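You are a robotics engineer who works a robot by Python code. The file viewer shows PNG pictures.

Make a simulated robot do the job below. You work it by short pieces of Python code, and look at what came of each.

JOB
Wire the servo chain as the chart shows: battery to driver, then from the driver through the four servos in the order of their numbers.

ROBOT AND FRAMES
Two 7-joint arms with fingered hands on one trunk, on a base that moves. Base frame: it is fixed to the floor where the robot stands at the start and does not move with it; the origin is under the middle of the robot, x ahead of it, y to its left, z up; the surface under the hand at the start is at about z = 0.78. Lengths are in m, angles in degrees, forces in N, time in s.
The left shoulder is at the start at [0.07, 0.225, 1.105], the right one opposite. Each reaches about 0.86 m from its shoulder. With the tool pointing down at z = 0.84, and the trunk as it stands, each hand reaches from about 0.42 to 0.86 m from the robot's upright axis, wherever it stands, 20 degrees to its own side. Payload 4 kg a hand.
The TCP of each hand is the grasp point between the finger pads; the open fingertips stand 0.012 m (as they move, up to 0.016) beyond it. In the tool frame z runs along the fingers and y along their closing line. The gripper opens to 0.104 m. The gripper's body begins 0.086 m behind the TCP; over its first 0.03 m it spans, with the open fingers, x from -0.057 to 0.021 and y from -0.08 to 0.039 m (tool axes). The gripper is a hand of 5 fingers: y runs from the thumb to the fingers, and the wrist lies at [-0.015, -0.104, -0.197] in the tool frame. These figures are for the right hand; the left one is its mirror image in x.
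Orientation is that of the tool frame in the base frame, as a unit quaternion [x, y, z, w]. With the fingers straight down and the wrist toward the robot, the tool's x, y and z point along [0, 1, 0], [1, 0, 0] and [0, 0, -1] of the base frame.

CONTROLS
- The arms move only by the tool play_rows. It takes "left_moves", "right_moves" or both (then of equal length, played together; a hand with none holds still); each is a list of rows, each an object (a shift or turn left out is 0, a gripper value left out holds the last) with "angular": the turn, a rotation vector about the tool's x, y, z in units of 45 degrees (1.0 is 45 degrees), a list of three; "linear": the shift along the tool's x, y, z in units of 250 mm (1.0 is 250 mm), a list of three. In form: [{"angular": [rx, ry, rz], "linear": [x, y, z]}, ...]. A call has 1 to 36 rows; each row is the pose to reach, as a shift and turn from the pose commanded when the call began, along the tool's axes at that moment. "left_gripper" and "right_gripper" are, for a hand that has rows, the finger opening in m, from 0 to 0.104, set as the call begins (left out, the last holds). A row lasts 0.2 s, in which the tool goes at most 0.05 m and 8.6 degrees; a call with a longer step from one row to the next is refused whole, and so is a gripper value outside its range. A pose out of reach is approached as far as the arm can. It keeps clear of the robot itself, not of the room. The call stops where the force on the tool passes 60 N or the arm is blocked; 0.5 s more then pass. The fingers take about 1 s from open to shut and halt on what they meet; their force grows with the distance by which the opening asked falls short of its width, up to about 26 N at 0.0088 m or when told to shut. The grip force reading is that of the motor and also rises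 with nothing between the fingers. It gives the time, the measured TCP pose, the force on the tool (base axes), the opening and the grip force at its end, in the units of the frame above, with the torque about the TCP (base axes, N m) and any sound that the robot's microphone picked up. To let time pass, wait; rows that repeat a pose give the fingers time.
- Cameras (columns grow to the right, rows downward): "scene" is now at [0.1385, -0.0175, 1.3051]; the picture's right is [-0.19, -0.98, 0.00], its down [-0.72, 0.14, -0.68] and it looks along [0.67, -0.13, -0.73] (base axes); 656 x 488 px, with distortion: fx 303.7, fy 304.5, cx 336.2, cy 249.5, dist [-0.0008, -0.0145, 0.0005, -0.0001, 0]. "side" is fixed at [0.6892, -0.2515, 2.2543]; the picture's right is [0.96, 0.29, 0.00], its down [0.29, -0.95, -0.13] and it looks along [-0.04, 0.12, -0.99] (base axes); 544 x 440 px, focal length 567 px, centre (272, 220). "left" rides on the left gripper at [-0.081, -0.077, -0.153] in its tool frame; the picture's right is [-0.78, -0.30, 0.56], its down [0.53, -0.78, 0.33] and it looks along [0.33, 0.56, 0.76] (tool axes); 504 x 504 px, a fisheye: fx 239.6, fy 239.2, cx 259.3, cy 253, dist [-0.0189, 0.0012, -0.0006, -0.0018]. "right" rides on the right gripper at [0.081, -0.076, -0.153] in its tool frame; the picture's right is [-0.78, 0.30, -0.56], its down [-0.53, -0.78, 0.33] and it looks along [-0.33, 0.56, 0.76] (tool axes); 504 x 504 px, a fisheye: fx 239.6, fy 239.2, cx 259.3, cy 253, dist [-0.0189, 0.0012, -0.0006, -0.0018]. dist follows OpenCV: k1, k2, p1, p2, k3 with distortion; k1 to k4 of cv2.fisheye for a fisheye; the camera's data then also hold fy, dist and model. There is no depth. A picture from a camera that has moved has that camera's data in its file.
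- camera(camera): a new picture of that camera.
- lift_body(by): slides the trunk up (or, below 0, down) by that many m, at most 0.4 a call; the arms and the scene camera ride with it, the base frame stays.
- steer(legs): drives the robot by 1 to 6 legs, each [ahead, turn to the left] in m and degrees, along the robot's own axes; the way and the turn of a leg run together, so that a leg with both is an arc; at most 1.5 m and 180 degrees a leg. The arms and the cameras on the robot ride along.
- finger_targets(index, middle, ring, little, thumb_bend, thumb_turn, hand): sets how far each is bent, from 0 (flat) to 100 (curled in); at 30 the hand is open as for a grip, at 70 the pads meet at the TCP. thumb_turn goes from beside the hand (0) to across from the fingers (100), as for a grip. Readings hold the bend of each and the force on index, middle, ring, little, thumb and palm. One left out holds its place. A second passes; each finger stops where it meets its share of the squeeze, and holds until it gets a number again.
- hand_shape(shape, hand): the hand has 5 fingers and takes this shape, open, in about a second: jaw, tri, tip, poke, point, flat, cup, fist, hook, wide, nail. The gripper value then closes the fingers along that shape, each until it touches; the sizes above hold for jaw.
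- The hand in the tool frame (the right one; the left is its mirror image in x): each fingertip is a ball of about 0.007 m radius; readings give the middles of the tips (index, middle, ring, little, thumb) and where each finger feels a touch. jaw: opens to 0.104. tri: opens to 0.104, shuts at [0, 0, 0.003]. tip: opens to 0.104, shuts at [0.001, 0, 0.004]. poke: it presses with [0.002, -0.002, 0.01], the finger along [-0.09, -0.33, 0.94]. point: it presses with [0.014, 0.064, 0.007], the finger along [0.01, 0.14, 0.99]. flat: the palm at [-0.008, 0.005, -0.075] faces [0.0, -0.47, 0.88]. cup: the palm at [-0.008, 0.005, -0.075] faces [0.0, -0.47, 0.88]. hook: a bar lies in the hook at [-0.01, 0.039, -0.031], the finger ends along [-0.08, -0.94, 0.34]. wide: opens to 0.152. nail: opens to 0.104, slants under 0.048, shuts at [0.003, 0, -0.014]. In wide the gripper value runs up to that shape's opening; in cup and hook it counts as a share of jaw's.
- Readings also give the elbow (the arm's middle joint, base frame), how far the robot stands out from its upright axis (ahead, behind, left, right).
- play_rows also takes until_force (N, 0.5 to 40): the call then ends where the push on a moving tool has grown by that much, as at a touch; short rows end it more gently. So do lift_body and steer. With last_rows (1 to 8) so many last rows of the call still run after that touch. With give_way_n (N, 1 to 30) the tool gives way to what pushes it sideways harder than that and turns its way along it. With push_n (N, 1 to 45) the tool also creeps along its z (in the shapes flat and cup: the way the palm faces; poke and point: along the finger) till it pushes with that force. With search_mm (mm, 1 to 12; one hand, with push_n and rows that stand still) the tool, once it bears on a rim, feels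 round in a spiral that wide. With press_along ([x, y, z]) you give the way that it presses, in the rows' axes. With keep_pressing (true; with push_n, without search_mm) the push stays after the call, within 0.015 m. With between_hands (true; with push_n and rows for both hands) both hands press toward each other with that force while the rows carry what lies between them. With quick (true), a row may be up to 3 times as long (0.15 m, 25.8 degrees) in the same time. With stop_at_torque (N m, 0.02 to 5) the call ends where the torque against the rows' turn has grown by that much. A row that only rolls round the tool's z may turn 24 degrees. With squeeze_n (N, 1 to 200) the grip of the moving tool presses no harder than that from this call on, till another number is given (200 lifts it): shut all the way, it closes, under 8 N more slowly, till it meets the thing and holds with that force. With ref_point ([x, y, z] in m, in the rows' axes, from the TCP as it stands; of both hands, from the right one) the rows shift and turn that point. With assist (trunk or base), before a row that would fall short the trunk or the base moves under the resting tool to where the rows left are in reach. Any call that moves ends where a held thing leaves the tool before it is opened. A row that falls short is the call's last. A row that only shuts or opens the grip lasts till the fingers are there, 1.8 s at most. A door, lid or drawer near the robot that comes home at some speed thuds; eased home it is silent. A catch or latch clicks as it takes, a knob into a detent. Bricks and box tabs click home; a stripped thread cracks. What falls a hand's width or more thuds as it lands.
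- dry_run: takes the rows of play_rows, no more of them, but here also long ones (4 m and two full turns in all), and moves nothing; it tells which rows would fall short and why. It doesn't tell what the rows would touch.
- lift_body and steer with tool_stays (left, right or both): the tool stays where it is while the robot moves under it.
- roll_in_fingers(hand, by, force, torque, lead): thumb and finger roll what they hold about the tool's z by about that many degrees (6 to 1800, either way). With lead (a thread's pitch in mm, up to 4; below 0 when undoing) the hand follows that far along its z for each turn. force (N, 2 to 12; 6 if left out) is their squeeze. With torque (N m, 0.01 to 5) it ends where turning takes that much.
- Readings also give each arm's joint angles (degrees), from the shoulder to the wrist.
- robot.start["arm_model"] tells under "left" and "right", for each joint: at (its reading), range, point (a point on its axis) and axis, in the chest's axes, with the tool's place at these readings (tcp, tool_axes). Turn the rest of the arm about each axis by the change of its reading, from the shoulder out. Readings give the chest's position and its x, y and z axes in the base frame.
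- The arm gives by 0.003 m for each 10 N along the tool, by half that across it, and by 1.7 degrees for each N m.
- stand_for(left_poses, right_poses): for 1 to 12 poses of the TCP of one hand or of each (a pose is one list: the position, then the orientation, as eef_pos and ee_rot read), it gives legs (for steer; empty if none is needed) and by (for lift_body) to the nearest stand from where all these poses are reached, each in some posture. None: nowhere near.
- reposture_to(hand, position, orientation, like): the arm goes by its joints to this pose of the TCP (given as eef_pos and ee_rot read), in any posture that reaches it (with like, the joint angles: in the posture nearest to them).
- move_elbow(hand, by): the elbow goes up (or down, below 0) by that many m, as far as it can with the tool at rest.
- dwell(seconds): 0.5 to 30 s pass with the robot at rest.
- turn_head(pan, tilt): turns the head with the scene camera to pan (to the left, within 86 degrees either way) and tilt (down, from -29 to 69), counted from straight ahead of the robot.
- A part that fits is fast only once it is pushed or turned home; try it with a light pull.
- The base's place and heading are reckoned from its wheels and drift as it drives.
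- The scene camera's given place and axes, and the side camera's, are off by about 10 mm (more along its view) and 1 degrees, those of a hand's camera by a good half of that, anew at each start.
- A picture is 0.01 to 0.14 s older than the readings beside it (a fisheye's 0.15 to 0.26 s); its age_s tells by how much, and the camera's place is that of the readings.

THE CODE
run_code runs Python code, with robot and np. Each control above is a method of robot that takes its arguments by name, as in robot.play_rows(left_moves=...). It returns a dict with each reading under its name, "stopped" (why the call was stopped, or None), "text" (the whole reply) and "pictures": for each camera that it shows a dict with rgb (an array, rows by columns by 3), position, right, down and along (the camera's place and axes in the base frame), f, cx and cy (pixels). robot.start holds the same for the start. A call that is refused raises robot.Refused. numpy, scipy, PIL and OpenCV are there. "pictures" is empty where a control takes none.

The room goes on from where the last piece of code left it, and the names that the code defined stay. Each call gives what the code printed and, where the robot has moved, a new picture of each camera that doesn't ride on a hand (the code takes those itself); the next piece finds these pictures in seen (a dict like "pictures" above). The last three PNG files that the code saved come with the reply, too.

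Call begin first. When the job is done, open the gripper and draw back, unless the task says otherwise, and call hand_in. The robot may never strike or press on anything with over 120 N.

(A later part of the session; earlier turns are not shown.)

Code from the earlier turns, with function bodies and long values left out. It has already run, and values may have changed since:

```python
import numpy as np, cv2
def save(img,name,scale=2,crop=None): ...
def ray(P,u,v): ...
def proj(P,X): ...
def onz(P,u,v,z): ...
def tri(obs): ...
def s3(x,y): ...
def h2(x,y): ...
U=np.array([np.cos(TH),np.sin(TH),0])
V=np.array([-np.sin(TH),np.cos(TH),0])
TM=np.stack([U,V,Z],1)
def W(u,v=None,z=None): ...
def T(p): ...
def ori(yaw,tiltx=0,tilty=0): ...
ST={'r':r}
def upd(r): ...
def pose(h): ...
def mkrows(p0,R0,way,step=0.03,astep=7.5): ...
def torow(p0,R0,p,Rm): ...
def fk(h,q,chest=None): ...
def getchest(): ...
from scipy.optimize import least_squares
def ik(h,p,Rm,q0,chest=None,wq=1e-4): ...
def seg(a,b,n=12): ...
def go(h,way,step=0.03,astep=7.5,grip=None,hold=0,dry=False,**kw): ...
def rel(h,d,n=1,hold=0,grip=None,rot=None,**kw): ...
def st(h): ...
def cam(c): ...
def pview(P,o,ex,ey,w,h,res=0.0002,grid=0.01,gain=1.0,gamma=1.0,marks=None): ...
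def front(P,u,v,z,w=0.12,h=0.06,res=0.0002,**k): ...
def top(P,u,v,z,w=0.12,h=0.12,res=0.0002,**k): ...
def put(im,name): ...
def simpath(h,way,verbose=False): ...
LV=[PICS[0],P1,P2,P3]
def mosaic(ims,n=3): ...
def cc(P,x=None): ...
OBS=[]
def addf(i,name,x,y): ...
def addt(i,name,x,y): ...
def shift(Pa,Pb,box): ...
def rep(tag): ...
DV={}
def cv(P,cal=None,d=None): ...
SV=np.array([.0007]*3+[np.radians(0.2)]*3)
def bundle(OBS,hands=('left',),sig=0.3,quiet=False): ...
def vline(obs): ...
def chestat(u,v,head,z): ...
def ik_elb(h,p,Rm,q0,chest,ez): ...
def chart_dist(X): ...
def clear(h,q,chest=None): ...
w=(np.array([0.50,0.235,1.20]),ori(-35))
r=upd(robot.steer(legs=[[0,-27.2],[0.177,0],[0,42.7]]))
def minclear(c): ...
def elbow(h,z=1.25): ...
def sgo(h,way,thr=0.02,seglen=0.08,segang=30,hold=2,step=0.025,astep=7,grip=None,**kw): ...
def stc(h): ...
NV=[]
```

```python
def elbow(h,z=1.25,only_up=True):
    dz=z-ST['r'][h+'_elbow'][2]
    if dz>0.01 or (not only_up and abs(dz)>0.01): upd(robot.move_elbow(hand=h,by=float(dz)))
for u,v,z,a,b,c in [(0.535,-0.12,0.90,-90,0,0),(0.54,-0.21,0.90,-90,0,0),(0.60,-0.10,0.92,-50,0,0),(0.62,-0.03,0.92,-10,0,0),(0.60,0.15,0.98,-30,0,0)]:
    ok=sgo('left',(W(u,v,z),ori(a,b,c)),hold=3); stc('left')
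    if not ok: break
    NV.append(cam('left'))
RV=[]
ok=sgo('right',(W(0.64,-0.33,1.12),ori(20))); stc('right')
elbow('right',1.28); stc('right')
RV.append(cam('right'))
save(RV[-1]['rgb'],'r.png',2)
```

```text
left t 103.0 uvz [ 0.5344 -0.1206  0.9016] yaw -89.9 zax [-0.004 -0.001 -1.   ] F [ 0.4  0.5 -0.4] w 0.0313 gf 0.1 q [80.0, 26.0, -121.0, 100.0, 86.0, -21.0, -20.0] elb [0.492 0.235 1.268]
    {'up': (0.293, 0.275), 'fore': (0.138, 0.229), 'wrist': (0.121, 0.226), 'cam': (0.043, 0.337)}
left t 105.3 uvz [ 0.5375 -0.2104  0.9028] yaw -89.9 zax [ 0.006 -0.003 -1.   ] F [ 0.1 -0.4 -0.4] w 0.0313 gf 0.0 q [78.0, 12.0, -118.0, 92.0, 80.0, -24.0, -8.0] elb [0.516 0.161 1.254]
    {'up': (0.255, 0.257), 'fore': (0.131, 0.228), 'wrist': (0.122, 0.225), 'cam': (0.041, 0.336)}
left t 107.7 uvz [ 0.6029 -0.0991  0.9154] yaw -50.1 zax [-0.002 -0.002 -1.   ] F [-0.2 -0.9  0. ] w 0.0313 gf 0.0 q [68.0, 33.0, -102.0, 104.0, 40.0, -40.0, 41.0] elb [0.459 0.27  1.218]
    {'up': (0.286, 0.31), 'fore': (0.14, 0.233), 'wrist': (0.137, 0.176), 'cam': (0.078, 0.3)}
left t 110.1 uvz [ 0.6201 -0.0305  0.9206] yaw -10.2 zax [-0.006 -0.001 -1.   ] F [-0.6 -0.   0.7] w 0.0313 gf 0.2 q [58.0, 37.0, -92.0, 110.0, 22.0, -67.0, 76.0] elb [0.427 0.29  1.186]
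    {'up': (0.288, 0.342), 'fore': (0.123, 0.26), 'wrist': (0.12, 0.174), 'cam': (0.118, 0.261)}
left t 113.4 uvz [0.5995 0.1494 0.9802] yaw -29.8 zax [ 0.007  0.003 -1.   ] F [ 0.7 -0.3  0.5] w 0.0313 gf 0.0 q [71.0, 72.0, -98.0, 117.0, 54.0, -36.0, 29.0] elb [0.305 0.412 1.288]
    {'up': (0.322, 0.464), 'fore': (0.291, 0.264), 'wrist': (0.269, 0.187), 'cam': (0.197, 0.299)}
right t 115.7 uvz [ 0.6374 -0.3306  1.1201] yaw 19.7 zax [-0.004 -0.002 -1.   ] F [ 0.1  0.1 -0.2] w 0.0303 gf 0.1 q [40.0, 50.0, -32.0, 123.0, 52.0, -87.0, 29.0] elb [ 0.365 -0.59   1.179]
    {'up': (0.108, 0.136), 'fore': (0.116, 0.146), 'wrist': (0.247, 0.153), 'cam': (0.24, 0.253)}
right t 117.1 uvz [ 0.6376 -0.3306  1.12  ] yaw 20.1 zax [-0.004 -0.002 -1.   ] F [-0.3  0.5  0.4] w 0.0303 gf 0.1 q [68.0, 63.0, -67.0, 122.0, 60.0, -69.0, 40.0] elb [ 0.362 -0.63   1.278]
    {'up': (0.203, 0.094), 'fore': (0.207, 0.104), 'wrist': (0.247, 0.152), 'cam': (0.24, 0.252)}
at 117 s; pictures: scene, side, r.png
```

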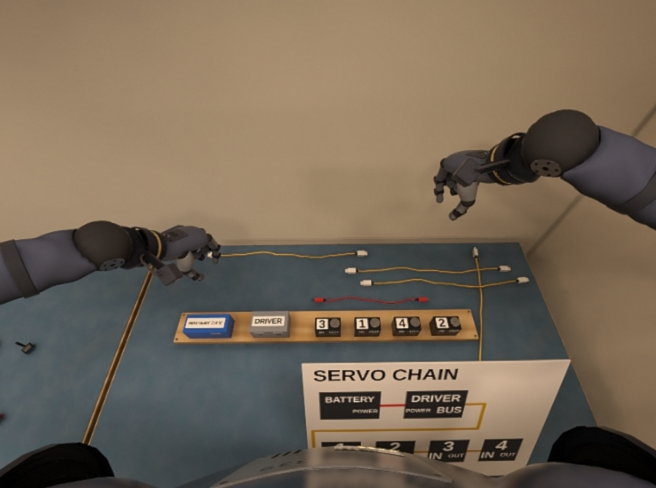

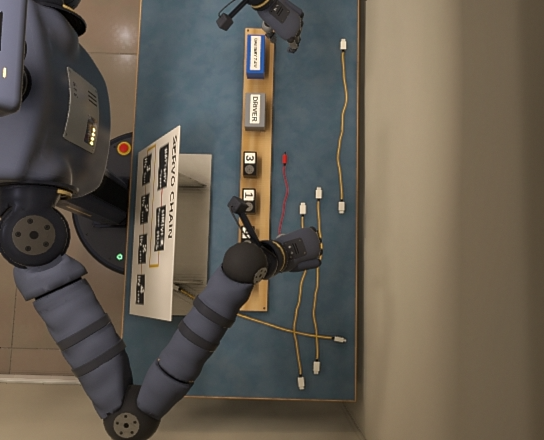

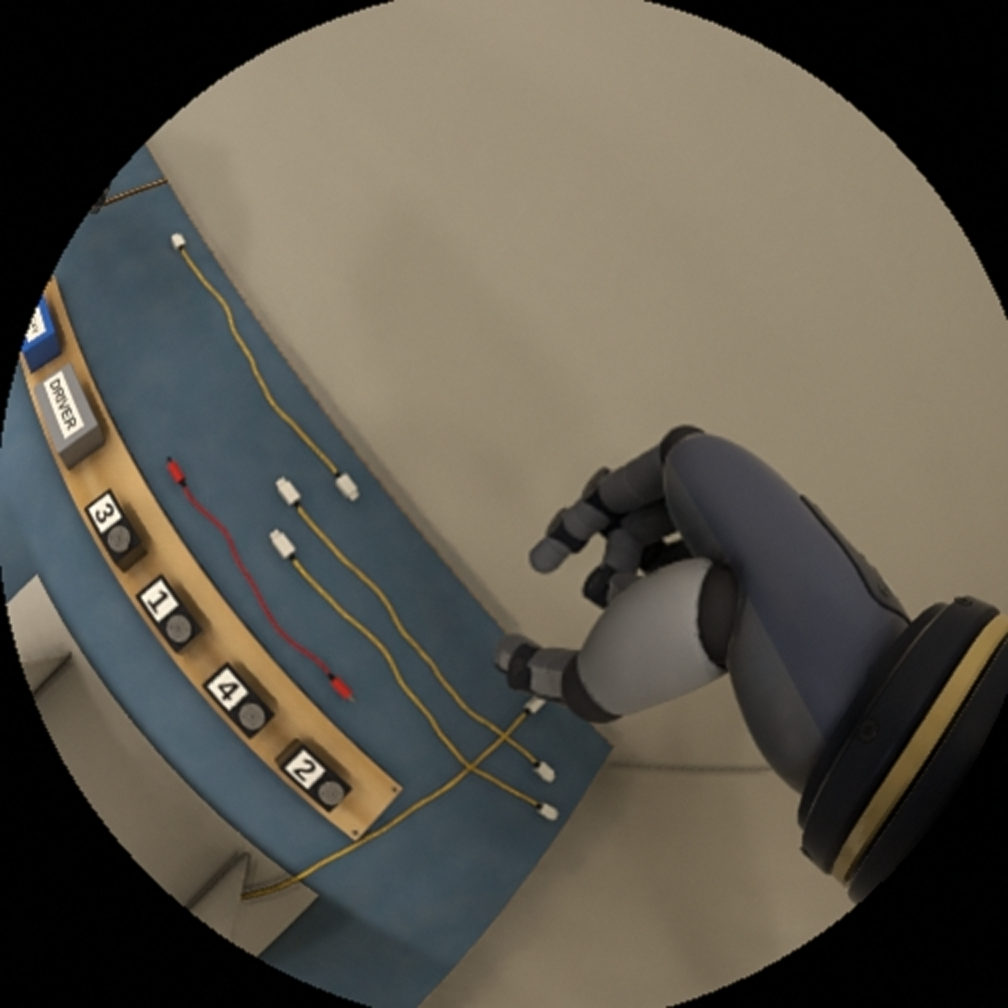

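```python
sgo('left',(W(0.58,0.27,1.0),ori(-30)))
for u,v,z,a,b,c in [(0.63,-0.42,0.93,10,0,0),(0.60,-0.47,0.89,45,0,0),(0.54,-0.44,0.885,90,0,0),(0.54,-0.33,0.89,90,0,0),(0.61,-0.27,0.90,70,0,-25),(0.54,-0.18,0.89,90,0,0),(0.60,-0.10,0.90,80,0,-22),(0.55,0.0,0.90,90,0,0),(0.63,-0.10,0.92,40,0,0),(0.64,-0.27,0.92,10,0,0)]:
    ok=sgo('right',(W(u,v,z),ori(a,b,c)),hold=3); stc('right')
    if not ok: break
    RV.append(cam('right'))
put(mosaic([top(cv(P),0.53,-0.17,0.841,0.56,0.08,0.0005,grid=0.02) for P in NV[1:-1]],1),'t.png')
put(mosaic([top(cv(P),0.53,-0.17,0.841,0.56,0.08,0.0005,grid=0.02) for P in RV[1:]],1),'t2.png')
```

```text
right t 122.6 uvz [ 0.63   -0.4199  0.9307] yaw 9.7 zax [ 0.  0. -1.] F [-0.2  0.1  0.3] w 0.0303 gf 0.1 q [45.0, 69.0, -75.0, 111.0, 35.0, -43.0, 52.0] elb [ 0.309 -0.643  1.239]
    {'up': (0.193, 0.08), 'fore': (0.095, 0.09), 'wrist': (0.118, 0.165), 'cam': (0.129, 0.252)}
right t 125.1 uvz [ 0.6002 -0.4707  0.8916] yaw 45.2 zax [ 0.001  0.002 -1.   ] F [ 0.4  0.5 -1.1] w 0.0303 gf 0.1 q [50.0, 73.0, -86.0, 95.0, 101.0, -24.0, -40.0] elb [ 0.301 -0.655  1.262]
    {'up': (0.213, 0.07), 'fore': (0.111, 0.08), 'wrist': (0.125, 0.176), 'cam': (0.074, 0.279)}
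right t 127.9 uvz [ 0.5419 -0.4385  0.8823] yaw 89.9 zax [ 0.003 -0.005 -1.   ] F [-0.7  0.6 -0.5] w 0.0303 gf 0.1 q [47.0, 69.0, -81.0, 92.0, 117.0, -50.0, -89.0] elb [ 0.31  -0.646  1.242]
    {'up': (0.196, 0.078), 'fore': (0.109, 0.088), 'wrist': (0.126, 0.188), 'cam': (0.049, 0.232)}
right t 130.3 uvz [ 0.5403 -0.3308  0.8902] yaw 89.8 zax [ 0.003  0.004 -1.   ] F [-0.1  0.1  0.3] w 0.0303 gf 0.2 q [52.0, 61.0, -86.0, 102.0, 102.0, -43.0, -67.0] elb [ 0.347 -0.623  1.223]
    {'up': (0.166, 0.1), 'fore': (0.087, 0.11), 'wrist': (0.124, 0.223), 'cam': (0.043, 0.334)}
right t 132.6 uvz [ 0.6098 -0.2695  0.899 ] yaw 70.3 zax [ 0.394 -0.14  -0.908] F [-0.5 -0.3  0.2] w 0.0303 gf 0.0 q [42.0, 54.0, -78.0, 112.0, 29.0, -36.0, -3.0] elb [ 0.353 -0.593  1.178]
    {'up': (0.117, 0.126), 'fore': (0.05, 0.136), 'wrist': (0.083, 0.202), 'cam': (0.051, 0.339)}
right t 135.3 uvz [ 0.5385 -0.1799  0.8923] yaw 89.7 zax [-0.001 -0.006 -1.   ] F [-0.4 -0.5  0.8] w 0.0303 gf 0.0 q [55.0, 42.0, -90.0, 103.0, 79.0, -42.0, -35.0] elb [ 0.421 -0.549  1.183]
    {'up': (0.097, 0.176), 'fore': (0.085, 0.186), 'wrist': (0.122, 0.224), 'cam': (0.042, 0.336)}
right t 137.8 uvz [ 0.6006 -0.1001  0.9002] yaw 80.1 zax [ 0.37  -0.063 -0.927] F [-0.2 -0.  -0.1] w 0.0303 gf 0.0 q [48.0, 29.0, -85.0, 103.0, 31.0, -45.0, -3.0] elb [ 0.428 -0.487  1.138]
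    {'up': (0.044, 0.24), 'fore': (0.054, 0.25), 'wrist': (0.098, 0.204), 'cam': (0.051, 0.336)}
right t 140.2 uvz [0.55   0.0003 0.8999] yaw 90.0 zax [-0.002  0.002 -1.   ] F [-0.1  0.5 -0.1] w 0.0303 gf 0.0 q [55.0, 13.0, -88.0, 86.0, 68.0, -47.0, -20.0] elb [ 0.475 -0.393  1.147]
    {'up': (0.079, 0.296), 'fore': (0.09, 0.215), 'wrist': (0.135, 0.212), 'cam': (0.054, 0.323)}
right t 142.9 uvz [ 0.6294 -0.0992  0.9197] yaw 39.8 zax [ 0.001  0.002 -1.   ] F [-0.2 -0.   0. ] w 0.0303 gf 0.0 q [47.0, 25.0, -76.0, 99.0, 31.0, -58.0, 36.0] elb [ 0.437 -0.461  1.125]
    {'up': (0.04, 0.262), 'fore': (0.05, 0.221), 'wrist': (0.141, 0.153), 'cam': (0.106, 0.273)}
right t 146.2 uvz [ 0.6413 -0.2699  0.9222] yaw 10.0 zax [ 0.003 -0.003 -1.   ] F [ 0.3 -0.3 -0.6] w 0.0303 gf 0.0 q [38.0, 44.0, -65.0, 110.0, 22.0, -65.0, 56.0] elb [ 0.366 -0.558  1.142]
    {'up': (0.063, 0.165), 'fore': (0.046, 0.175), 'wrist': (0.125, 0.152), 'cam': (0.139, 0.239)}
at 146 s; pictures: scene, side, t.png, t2.png
```

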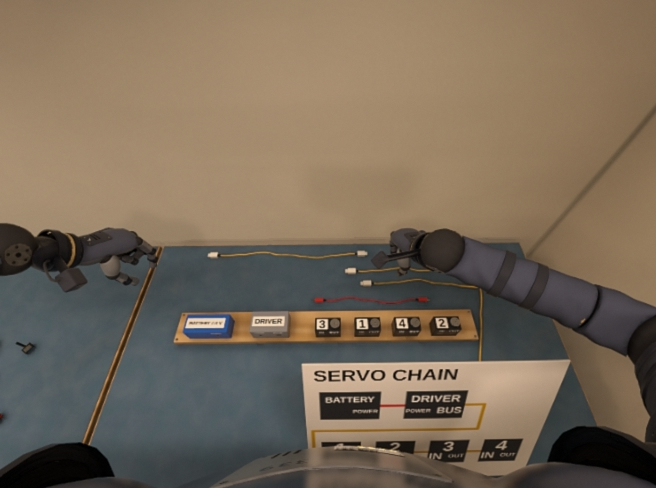

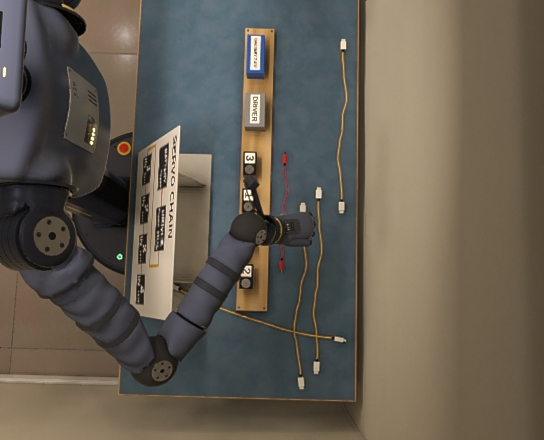

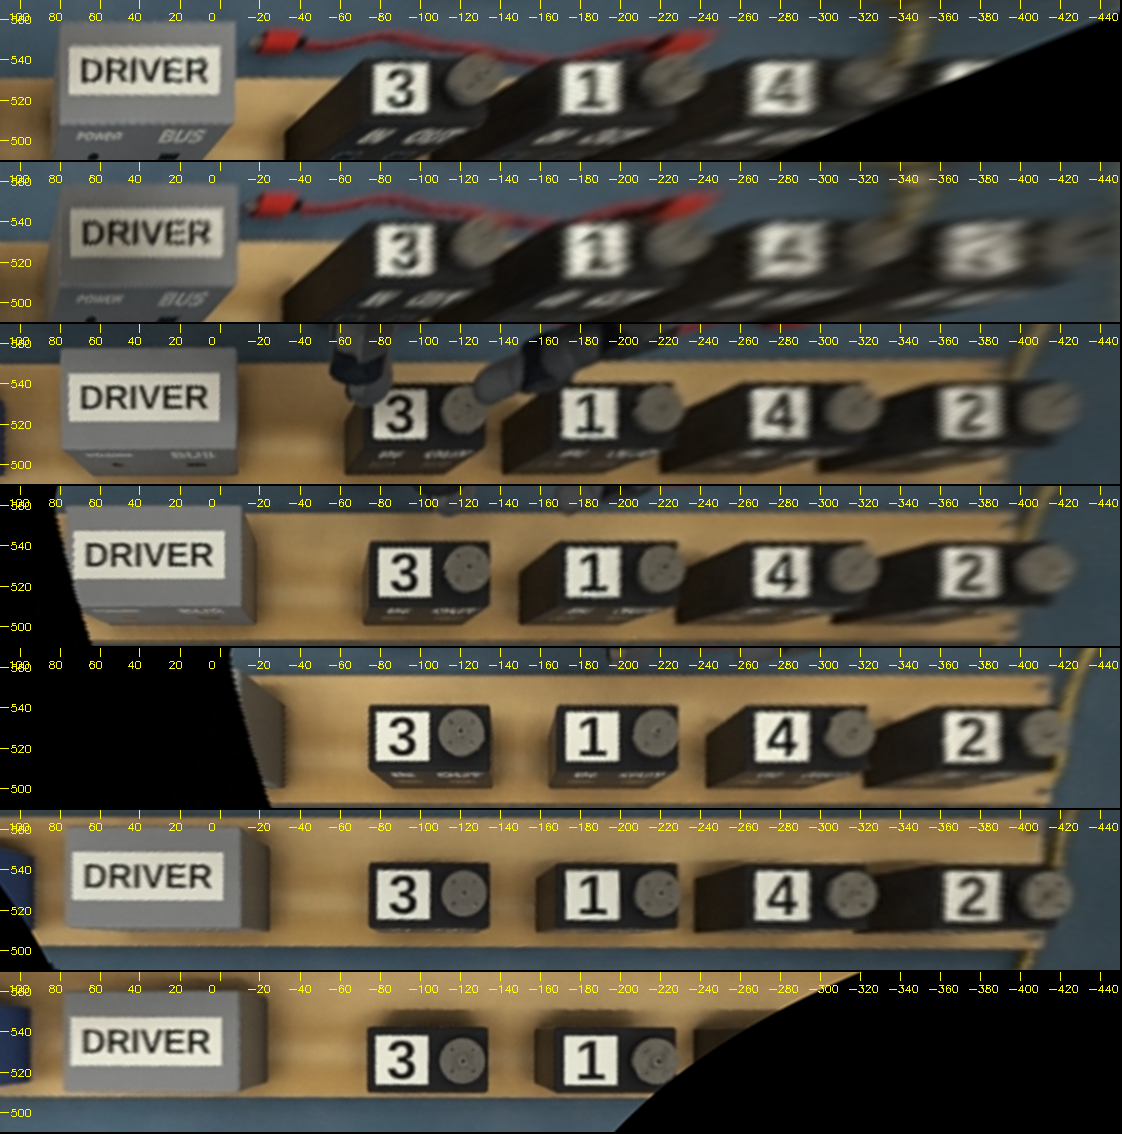

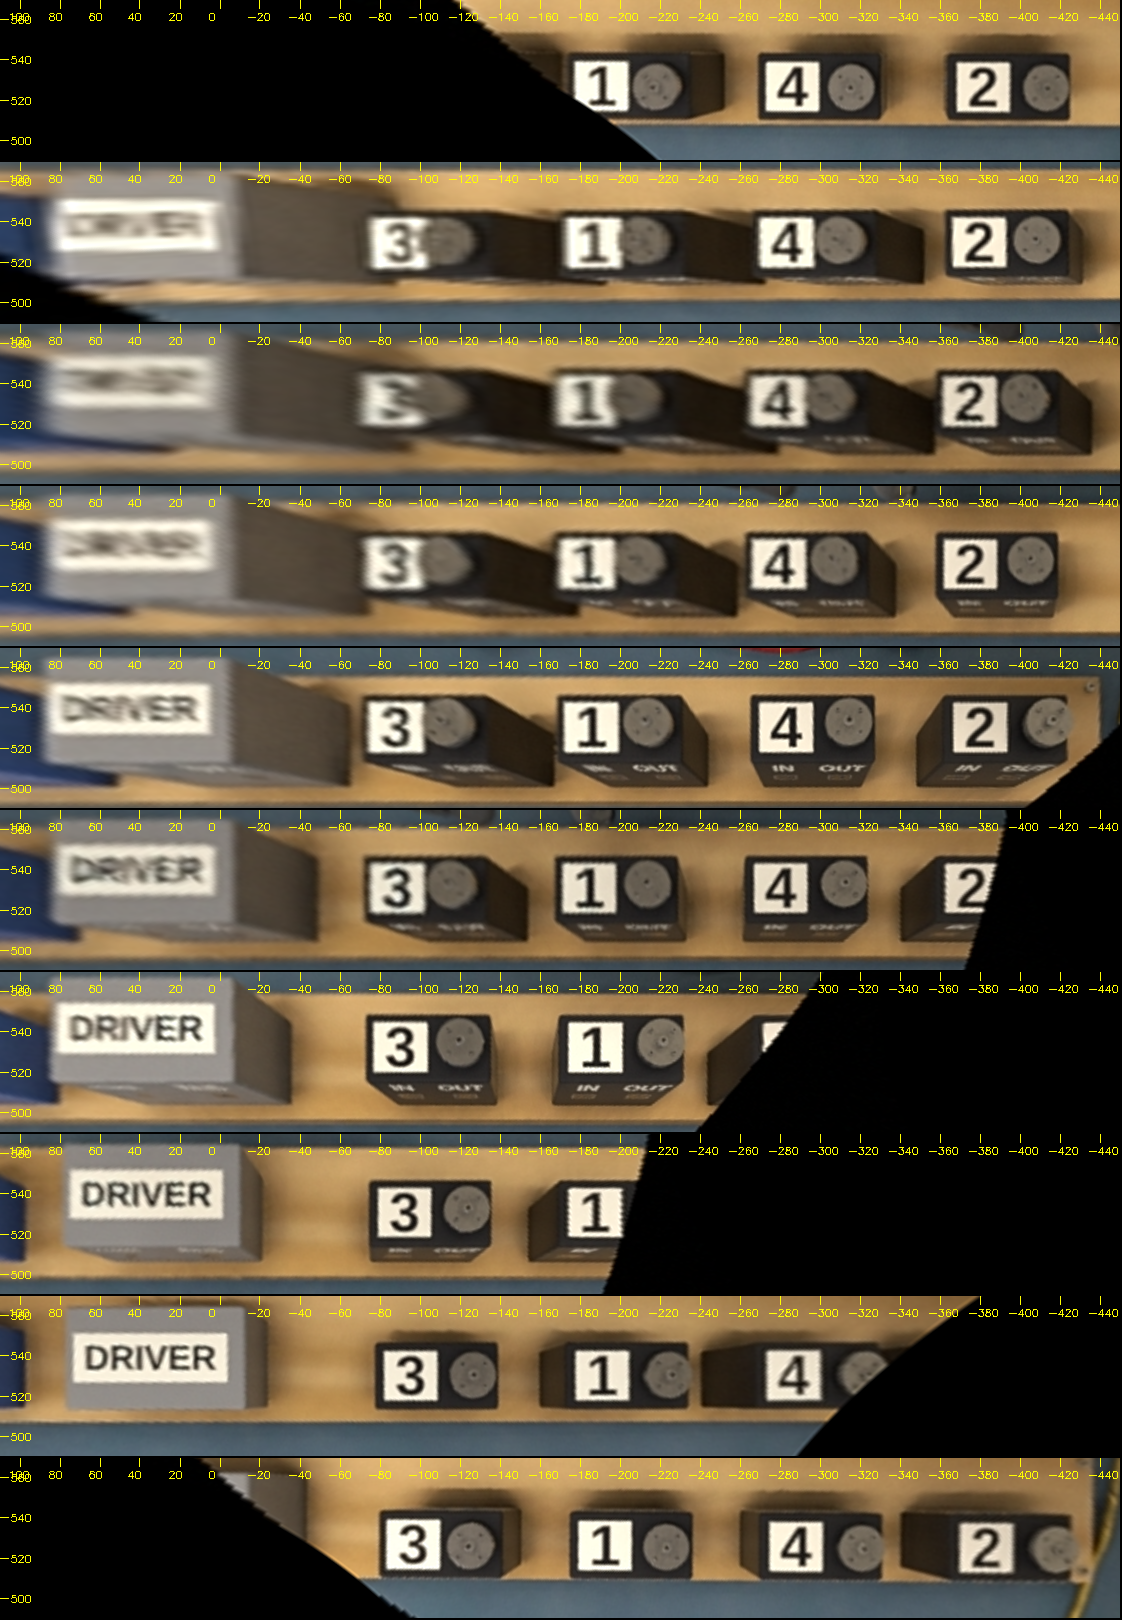

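```python
RES=0.00025
def gray(im): return cv2.cvtColor(im,cv2.COLOR_RGB2GRAY).astype(np.float32)
def patch(P,kind,c,w,h,res=RES):
    return (top if kind=='t' else front)(P,*c,w,h,res,grid=0)
TPL={}
def mktpl(n,P,kind,c,w,h): TPL[n]=dict(kind=kind,c=np.array(c,float),w=w,h=h,im=gray(patch(cv(P),kind,c,w,h)))
mktpl('n3',NV[6],'t',(0.5275,-0.0915,0.841),0.031,0.030); mktpl('n1',NV[6],'t',(0.5275,-0.186,0.841),0.031,0.030)
mktpl('n4',RV[1],'t',(0.526,-0.286,0.841),0.031,0.030); mktpl('n2',RV[1],'t',(0.526,-0.3815,0.841),0.031,0.030)
mktpl('dA',LV[9],'t',(0.535,0.061,0.841),0.036,0.032); mktpl('dB',LV[9],'t',(0.535,0.014,0.841),0.036,0.032)
mktpl('bA',LV[5],'t',(0.533,0.215,0.841),0.042,0.032); mktpl('bB',LV[5],'t',(0.533,0.158,0.841),0.042,0.032)
mktpl('fBat',LV[4],'f',(0.510,0.1598,0.8185+0.007),0.030,0.026); mktpl('fDrv',LV[3],'f',(0.5094,0.0574,0.8191+0.007),0.030,0.026); mktpl('fBus',LV[3],'f',(0.5092,0.0136,0.8193+0.007),0.030,0.026)
for n,v in [('n3',-0.0915),('n1',-0.186),('n4',-0.281),('n2',-0.376)]: TPL[n]['c']=np.array([0.527,v,0.841])
def match(P,n,rng=0.008,c=None):
    t=TPL[n]; c=t['c'] if c is None else c; X=W(c); d=X-P['position']; dist=np.linalg.norm(d); d/=dist
    cosi=-d[2] if t['kind']=='t' else d@U
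    if cosi<0.3 or d@P['along']<0.52 or dist/240/cosi>0.0035: return None
    im=gray(patch(P,t['kind'],c,t['w']+2*rng,t['h']+2*rng))
    tp=cv2.GaussianBlur(t['im'],(0,0),max(0.3,dist/240/RES*0.35))
    s=cv2.matchTemplate(im,tp,cv2.TM_CCOEFF_NORMED); y,x=np.unravel_index(s.argmax(),s.shape)
    if not(0<y<s.shape[0]-1 and 0<x<s.shape[1]-1): return None
    fx=0.5*(s[y,x-1]-s[y,x+1])/(s[y,x-1]-2*s[y,x]+s[y,x+1]); fy=0.5*(s[y-1,x]-s[y+1,x])/(s[y-1,x]-2*s[y,x]+s[y+1,x])
    dx=(x+fx-(s.shape[1]-1)/2)*RES; dy=(y+fy-(s.shape[0]-1)/2)*RES
    off=np.array([-dy,-dx,0]) if t['kind']=='t' else np.array([0,-dx,-dy])
    return float(s[y,x]),proj(P,W(c+off))[0],off
OLD=[('old'+n,P,uv) for n,P,uv in OBS]
def collect(views,thr=0.85,rng=0.008,pre=''):
    O=[]
    for P in views:
        Q=cv(P)
        for n in TPL:
            m=match(Q,n,rng)
            if m and m[0]>thr: O.append((pre+n,P,m[1]))
    return O
OLD+=collect(LV,pre='old')
for it in range(2):
    NEW=collect(NV+RV,rng=0.009 if it==0 else 0.004)
    LM=bundle(OLD+NEW,hands=('left','right'),quiet=(it==0))
    for n in TPL:
        if n in LM: TPL[n]['c']=LM[n]
for n in TPL: print(n,LM.get(n),LM.get('old'+n),sum(o[0]==n for o in NEW))
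put(mosaic([front(cv(P),0.510,-0.25,0.82,0.40,0.05,0.00035,grid=0.01,gamma=0.6) for P in (RV[3],RV[4],RV[5],RV[6],RV[7],NV[2],NV[3])],1),'f.png')
```

```text
left cal mm [ 3.85 -4.41 11.6 ] deg [-0.35  0.45  0.08] sd [0.46 0.49 0.5  1.59 1.71 1.67]
right cal mm [-6.01 -2.91 -0.01] deg [-0.27  0.14 -0.1 ] sd [0.64 0.63 0.61 1.99 2.36 1.97]
rms px [(0, 10, 0.09), (1, 20, 0.14), (2, 10, 0.14), (3, 4, 0.1), (4, 6, 0.08), (5, 12, 0.11), (6, 19, 0.15), (7, 20, 0.14), (10, 11, 0.14), (11, 3, 0.08), (12, 10, 0.17), (13, 3, 0.08), (8, 13, 0.14), (9, 7, 0.12), (34, 6, 0.04), (35, 8, 0.05), (36, 8, 0.06), (37, 7, 0.07), (38, 5, 0.1), (39, 4, 0.07), (40, 6, 0.04), (41, 6, 0.05), (42, 6, 0.11), (43, 6, 0.06), (44, 2, 0.05), (45, 3, 0.1), (46, 3, 0.04), (47, 4, 0.04), (48, 5, 0.05), (49, 4, 0.04), (50, 5, 0.04), (51, 5, 0.05), (52, 7, 0.04), (53, 4, 0.08)]
view corr rms [0.3788 0.4371 0.5625 1.7001 1.8889 1.3208]
n3 [ 0.526  -0.0913  0.8399] [ 0.5249 -0.09    0.8416] 17
n1 [ 0.5259 -0.1864  0.8402] [ 0.5245 -0.1836  0.8418] 16
n4 [ 0.5248 -0.2814  0.8404] None 13
n2 [ 0.5248 -0.3763  0.8406] None 10
dA [0.5354 0.0614 0.8393] [0.5351 0.061  0.8406] 11
dB [0.5354 0.0142 0.8395] [0.535  0.0141 0.8408] 14
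bA [0.5332 0.2171 0.8387] [0.5334 0.2154 0.8404] 7
bB [0.5333 0.1592 0.8388] [0.5333 0.1581 0.8405] 8
fBat [0.5107 0.1619 0.8223] [0.51   0.1603 0.8251] 2
fDrv [0.5094 0.058  0.8242] [0.5092 0.0576 0.8256] 3
fBus [0.5091 0.0137 0.8246] [0.5091 0.0136 0.8259] 3
at 146 s; pictures: f.png
```

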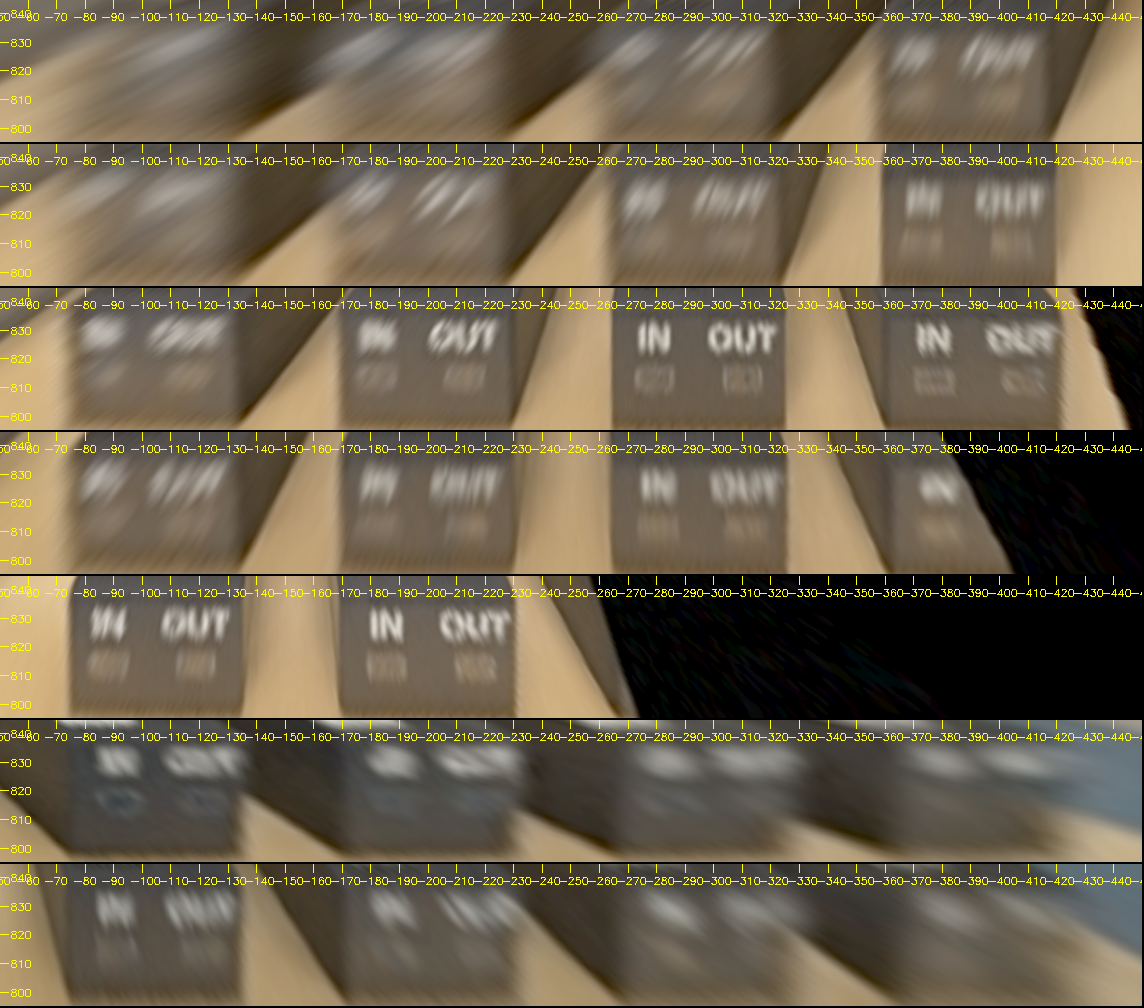

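```python
SOCK={'bat':np.array([0.5100,0.1612,0.8175]),'drv':np.array([0.5094,0.058,0.8175]),'bus':np.array([0.5091,0.0137,0.8178])}
for n,v in [('3',-0.0897),('1',-0.1848),('4',-0.2798),('2',-0.3747)]:
    SOCK[n+'in']=np.array([0.5088,v,0.818]); SOCK[n+'out']=np.array([0.5088,v-0.03,0.818])
elbow('right',1.25)
sgo('right',(W(0.68,-0.27,0.88),ori(80,20,0)),hold=3); stc('right')
sgo('left',(W(0.63,-0.06,0.95),ori(0)),hold=4,grip=0.018); stc('left')
Pa=cam('right'); Pl=cam('left')
p,Rm=pose('left'); p=T(p)
im1=pview(cv(Pa),p+[-0.03,0,0.06],(-1,0,0),(0,0,-1),0.18,0.18,0.0003,gamma=0.6)
sgo('left',(W(0.63,-0.06,0.95),ori(-85)),hold=4); stc('left')
Pb=cam('right'); p,Rm=pose('left'); p=T(p)
im2=pview(cv(Pb),p+[0.0,0,0.06],(-1,0,0),(0,0,-1),0.18,0.18,0.0003,gamma=0.6)
put(mosaic([im1,im2],2),'f.png'); print(p)
```

```text
right t 151.7 uvz [ 0.6766 -0.2705  0.8786] yaw 80.2 zax [-0.066 -0.33  -0.941] F [ 0.3 -0.9  0. ] w 0.0303 gf 0.2 q [78.0, 29.0, -115.0, 73.0, 102.0, -44.0, -41.0] elb [ 0.498 -0.486  1.267]
    {'up': (0.181, 0.239), 'fore': (0.193, 0.092), 'wrist': (0.26, 0.082), 'cam': (0.18, 0.197)}
left t 157.7 uvz [ 0.6331 -0.0619  0.9536] yaw 0.3 zax [ 0.001 -0.004 -1.   ] F [-0.1  0.9 -1.1] w 0.0149 gf 0.0 q [63.0, 30.0, -93.0, 109.0, 25.0, -79.0, 87.0] elb [0.467 0.252 1.198]
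    {'up': (0.273, 0.31), 'fore': (0.133, 0.252), 'wrist': (0.13, 0.165), 'cam': (0.15, 0.236)}
left t 162.3 uvz [ 0.6312 -0.0597  0.9484] yaw -85.1 zax [-0.005 -0.006 -1.   ] F [-0.2  0.6 -0.6] w 0.0149 gf 0.1 q [78.0, 35.0, -106.0, 90.0, 106.0, -37.0, -44.0] elb [0.47  0.282 1.265]
    {'up': (0.304, 0.3), 'fore': (0.249, 0.144), 'wrist': (0.214, 0.134), 'cam': (0.152, 0.25)}
[ 0.6312 -0.0597  0.9484]
at 162 s; pictures: scene, side, f.png
```

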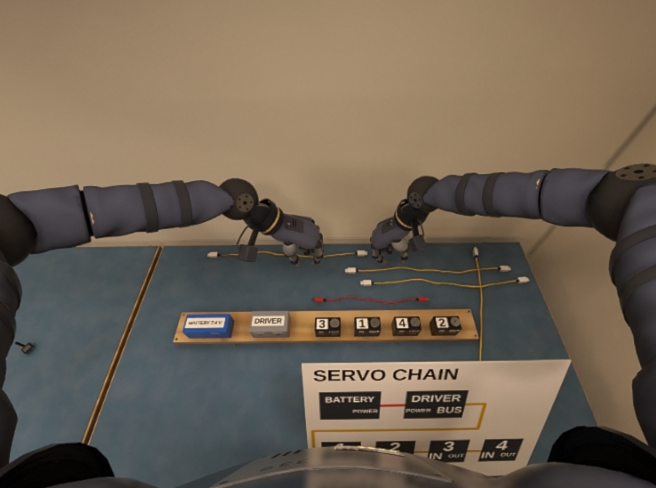

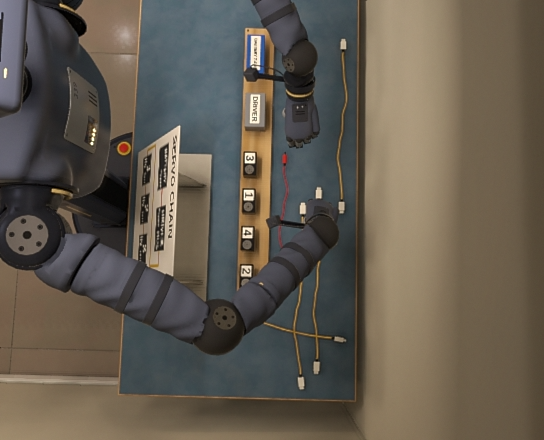

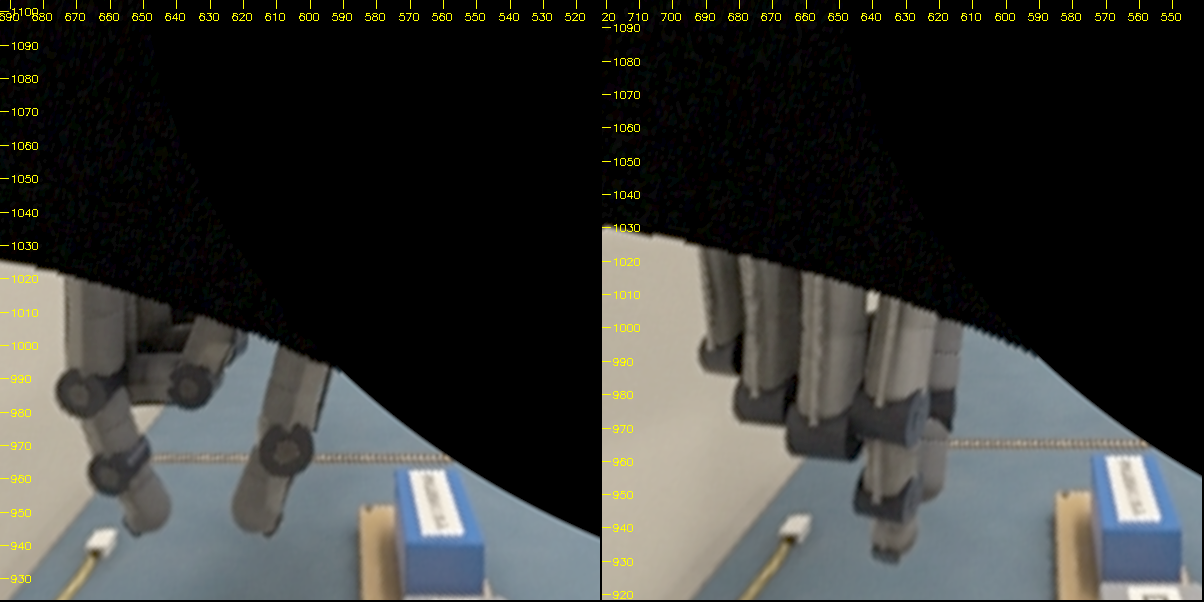

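```python
sgo('right',(W(0.66,-0.40,0.93),ori(30))); stc('right')
sgo('left',(W(0.63,-0.05,0.87),ori(0)),hold=3,grip=0.026); stc('left')
def refine(P,thr=0.85,rng=0.004,verbose=True):
    "fit the per-picture correction on the known landmarks"
    Q=cv(P,d=np.zeros(6)); X=[];uv=[];nm=[]
    for n in TPL:
        m=match(Q,n,rng)
        if m and m[0]>thr: X.append(W(TPL[n]['c'])); uv.append(m[1]); nm.append(n)
    if X:
        X=np.array(X);uv=np.array(uv)
        s=least_squares(lambda d:np.r_[((proj(cv(P,d=d),X)-uv)/0.2).ravel(),d/SV],np.zeros(6),x_scale=0.001,loss='soft_l1'); DV[P['id']]=s.x
        if verbose: print('refine',nm,(s.x*1000).round(1),'res',np.abs(proj(cv(P),X)-uv).max().round(2))
    return cv(P)
Pa=refine(cam('left'))
sgo('left',(W(0.635,-0.055,0.82),ori(0)),hold=3); stc('left')
Pb=refine(cam('left'))
put(mosaic([top(P,0.61,-0.085,0.784,0.07,0.05,0.00014) for P in (Pa,Pb,cv(NV[7]),cv(RV[9]))],2),'t.png'); save(Pb['rgb'],'l.png',2)
```

```text
right t 165.2 uvz [ 0.6625 -0.3996  0.9295] yaw 29.9 zax [ 0.002 -0.007 -1.   ] F [ 0.1 -0.2  1.1] w 0.0303 gf 0.0 q [80.0, 62.0, -115.0, 100.0, 57.0, -23.0, 30.0] elb [ 0.375 -0.625  1.298]
    {'up': (0.216, 0.098), 'fore': (0.145, 0.108), 'wrist': (0.164, 0.125), 'cam': (0.144, 0.236)}
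left t 169.5 uvz [ 0.629  -0.049   0.8705] yaw 0.2 zax [ 0.002  0.004 -1.   ] F [-0.5 -0.2 -0.8] w 0.0224 gf 0.0 q [53.0, 29.0, -92.0, 100.0, 15.0, -71.0, 86.0] elb [0.431 0.251 1.153]
    {'up': (0.259, 0.338), 'fore': (0.101, 0.256), 'wrist': (0.098, 0.169), 'cam': (0.139, 0.24)}
refine ['n3', 'dA', 'dB', 'bB'] [ 0.6 -0.7  0.   2.7  0.7 -0.2] res 0.07
left t 170.8 uvz [ 0.6345 -0.0556  0.8206] yaw 0.0 zax [ 0.002  0.004 -1.   ] F [-0.8  0.  -0.5] w 0.0224 gf 0.0 q [49.0, 25.0, -94.0, 90.0, 12.0, -65.0, 88.0] elb [0.427 0.23  1.131]
    {'up': (0.24, 0.342), 'fore': (0.104, 0.25), 'wrist': (0.105, 0.163), 'cam': (0.159, 0.234)}
refine ['n3', 'dA', 'dB'] [ 0.3  0.1  0.1  0.9  2.  -0.1] res 0.04
at 171 s; pictures: scene, side, t.png, l.png
```

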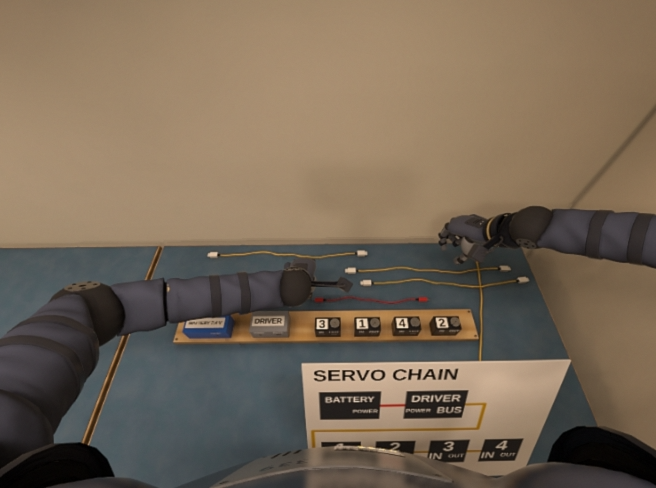

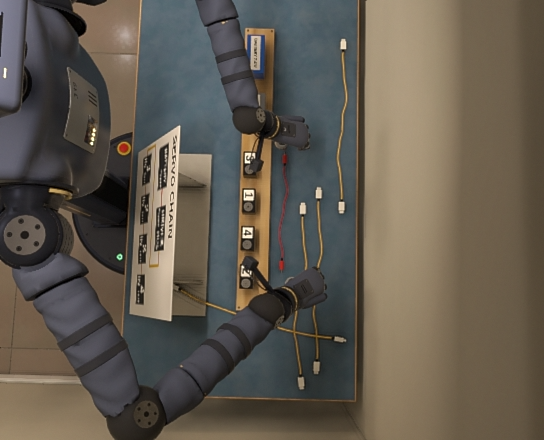

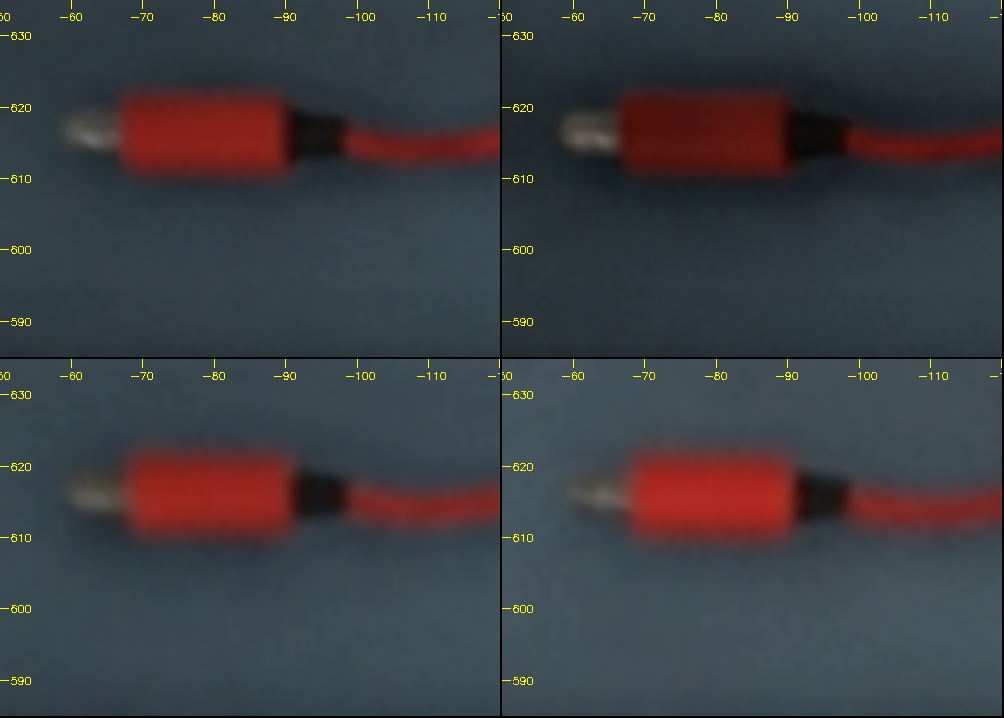

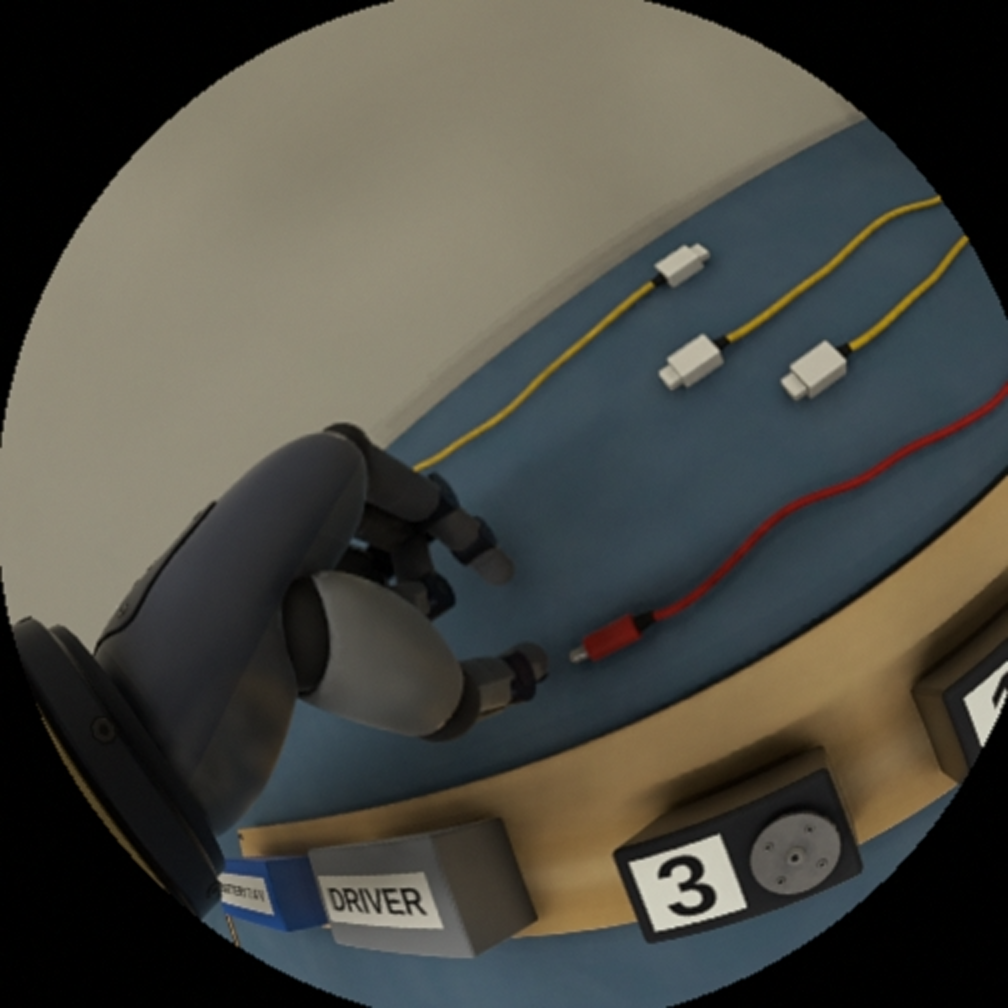

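```python
def tips(h):
    p,Rm=pose(h); t=np.array(ST['r'][h+'_fingertips']); return T(p+Rm@t[0]),T(p+Rm@t[4])
def tipmid(h): a,b=tips(h); return (a+b)/2
def toolview(P,z=0.005,w=0.07,hh=0.05,res=0.00014,**k):
    "view on the tool's xy plane, nose direction up"
    p,Rm=P['tcp']; s=1 if P['name']=='left' else -1
    Q=cv(P,d=np.zeros(6)); Q=dict(Q); B=np.stack([Rm[:,0]*s,-Rm[:,1]*s,-Rm[:,2]],1)  # local axes: a (nose), b (left), c (up)
    for key in ('right','down','along'): Q[key]=TM@(B.T@Q[key])
    Q['position']=TM@(B.T@(Q['position']-p))
    return top(Q,0,0,-z,hh,w,res,**k)
d=np.array([0.616,-0.081,0.80])-tipmid('left'); print(d)
rel('left',d,n=3,hold=2); st('left'); print(tips('left'))
r=rel('left',[0,0,-0.02],n=10,until_force=2.0); st('left'); print(tips('left'),r['left_finger forces'])
Pa=refine(cam('left')); save(Pa['rgb'],'l.png',4,(180,220,380,400))
```

```text
[-0.0174 -0.0257 -0.0171]
left t 171.9 uvz [ 0.6161 -0.0819  0.8003] yaw 0.0 zax [ 0.002  0.004 -1.   ] F [ 0.1 -0.2  0.2] w 0.0224 gf 0.0 q [46.0, 21.0, -95.0, 88.0, 8.0, -66.0, 90.0] elb [0.424 0.212 1.114]
(array([ 0.6347, -0.0817,  0.7966]), array([ 0.5953, -0.0816,  0.7971]))
STOPPED: stopped in row 7 (left hand): the force on the tool changed by as much as was asked; the commanded pose now lies on the row's line, as far along as the tool got
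left t 173.8 uvz [ 0.6168 -0.081   0.7916] yaw 0.0 zax [ 0.002  0.004 -1.   ] F [-1.  -0.5  0.2] w 0.0237 gf 0.0 q [46.0, 20.0, -96.0, 86.0, 8.0, -65.0, 91.0] elb [0.425 0.205 1.112]
(array([ 0.6369, -0.0807,  0.7876]), array([ 0.596 , -0.0807,  0.7884])) [0.2, 0.1, 0.0, 0.0, 0.3, 0.0]
refine ['n3', 'n1', 'dA', 'dB'] [ 0.3 -0.4 -0.3  0.6  1.2 -0.7] res 0.08
at 174 s; pictures: scene, side, l.png
```

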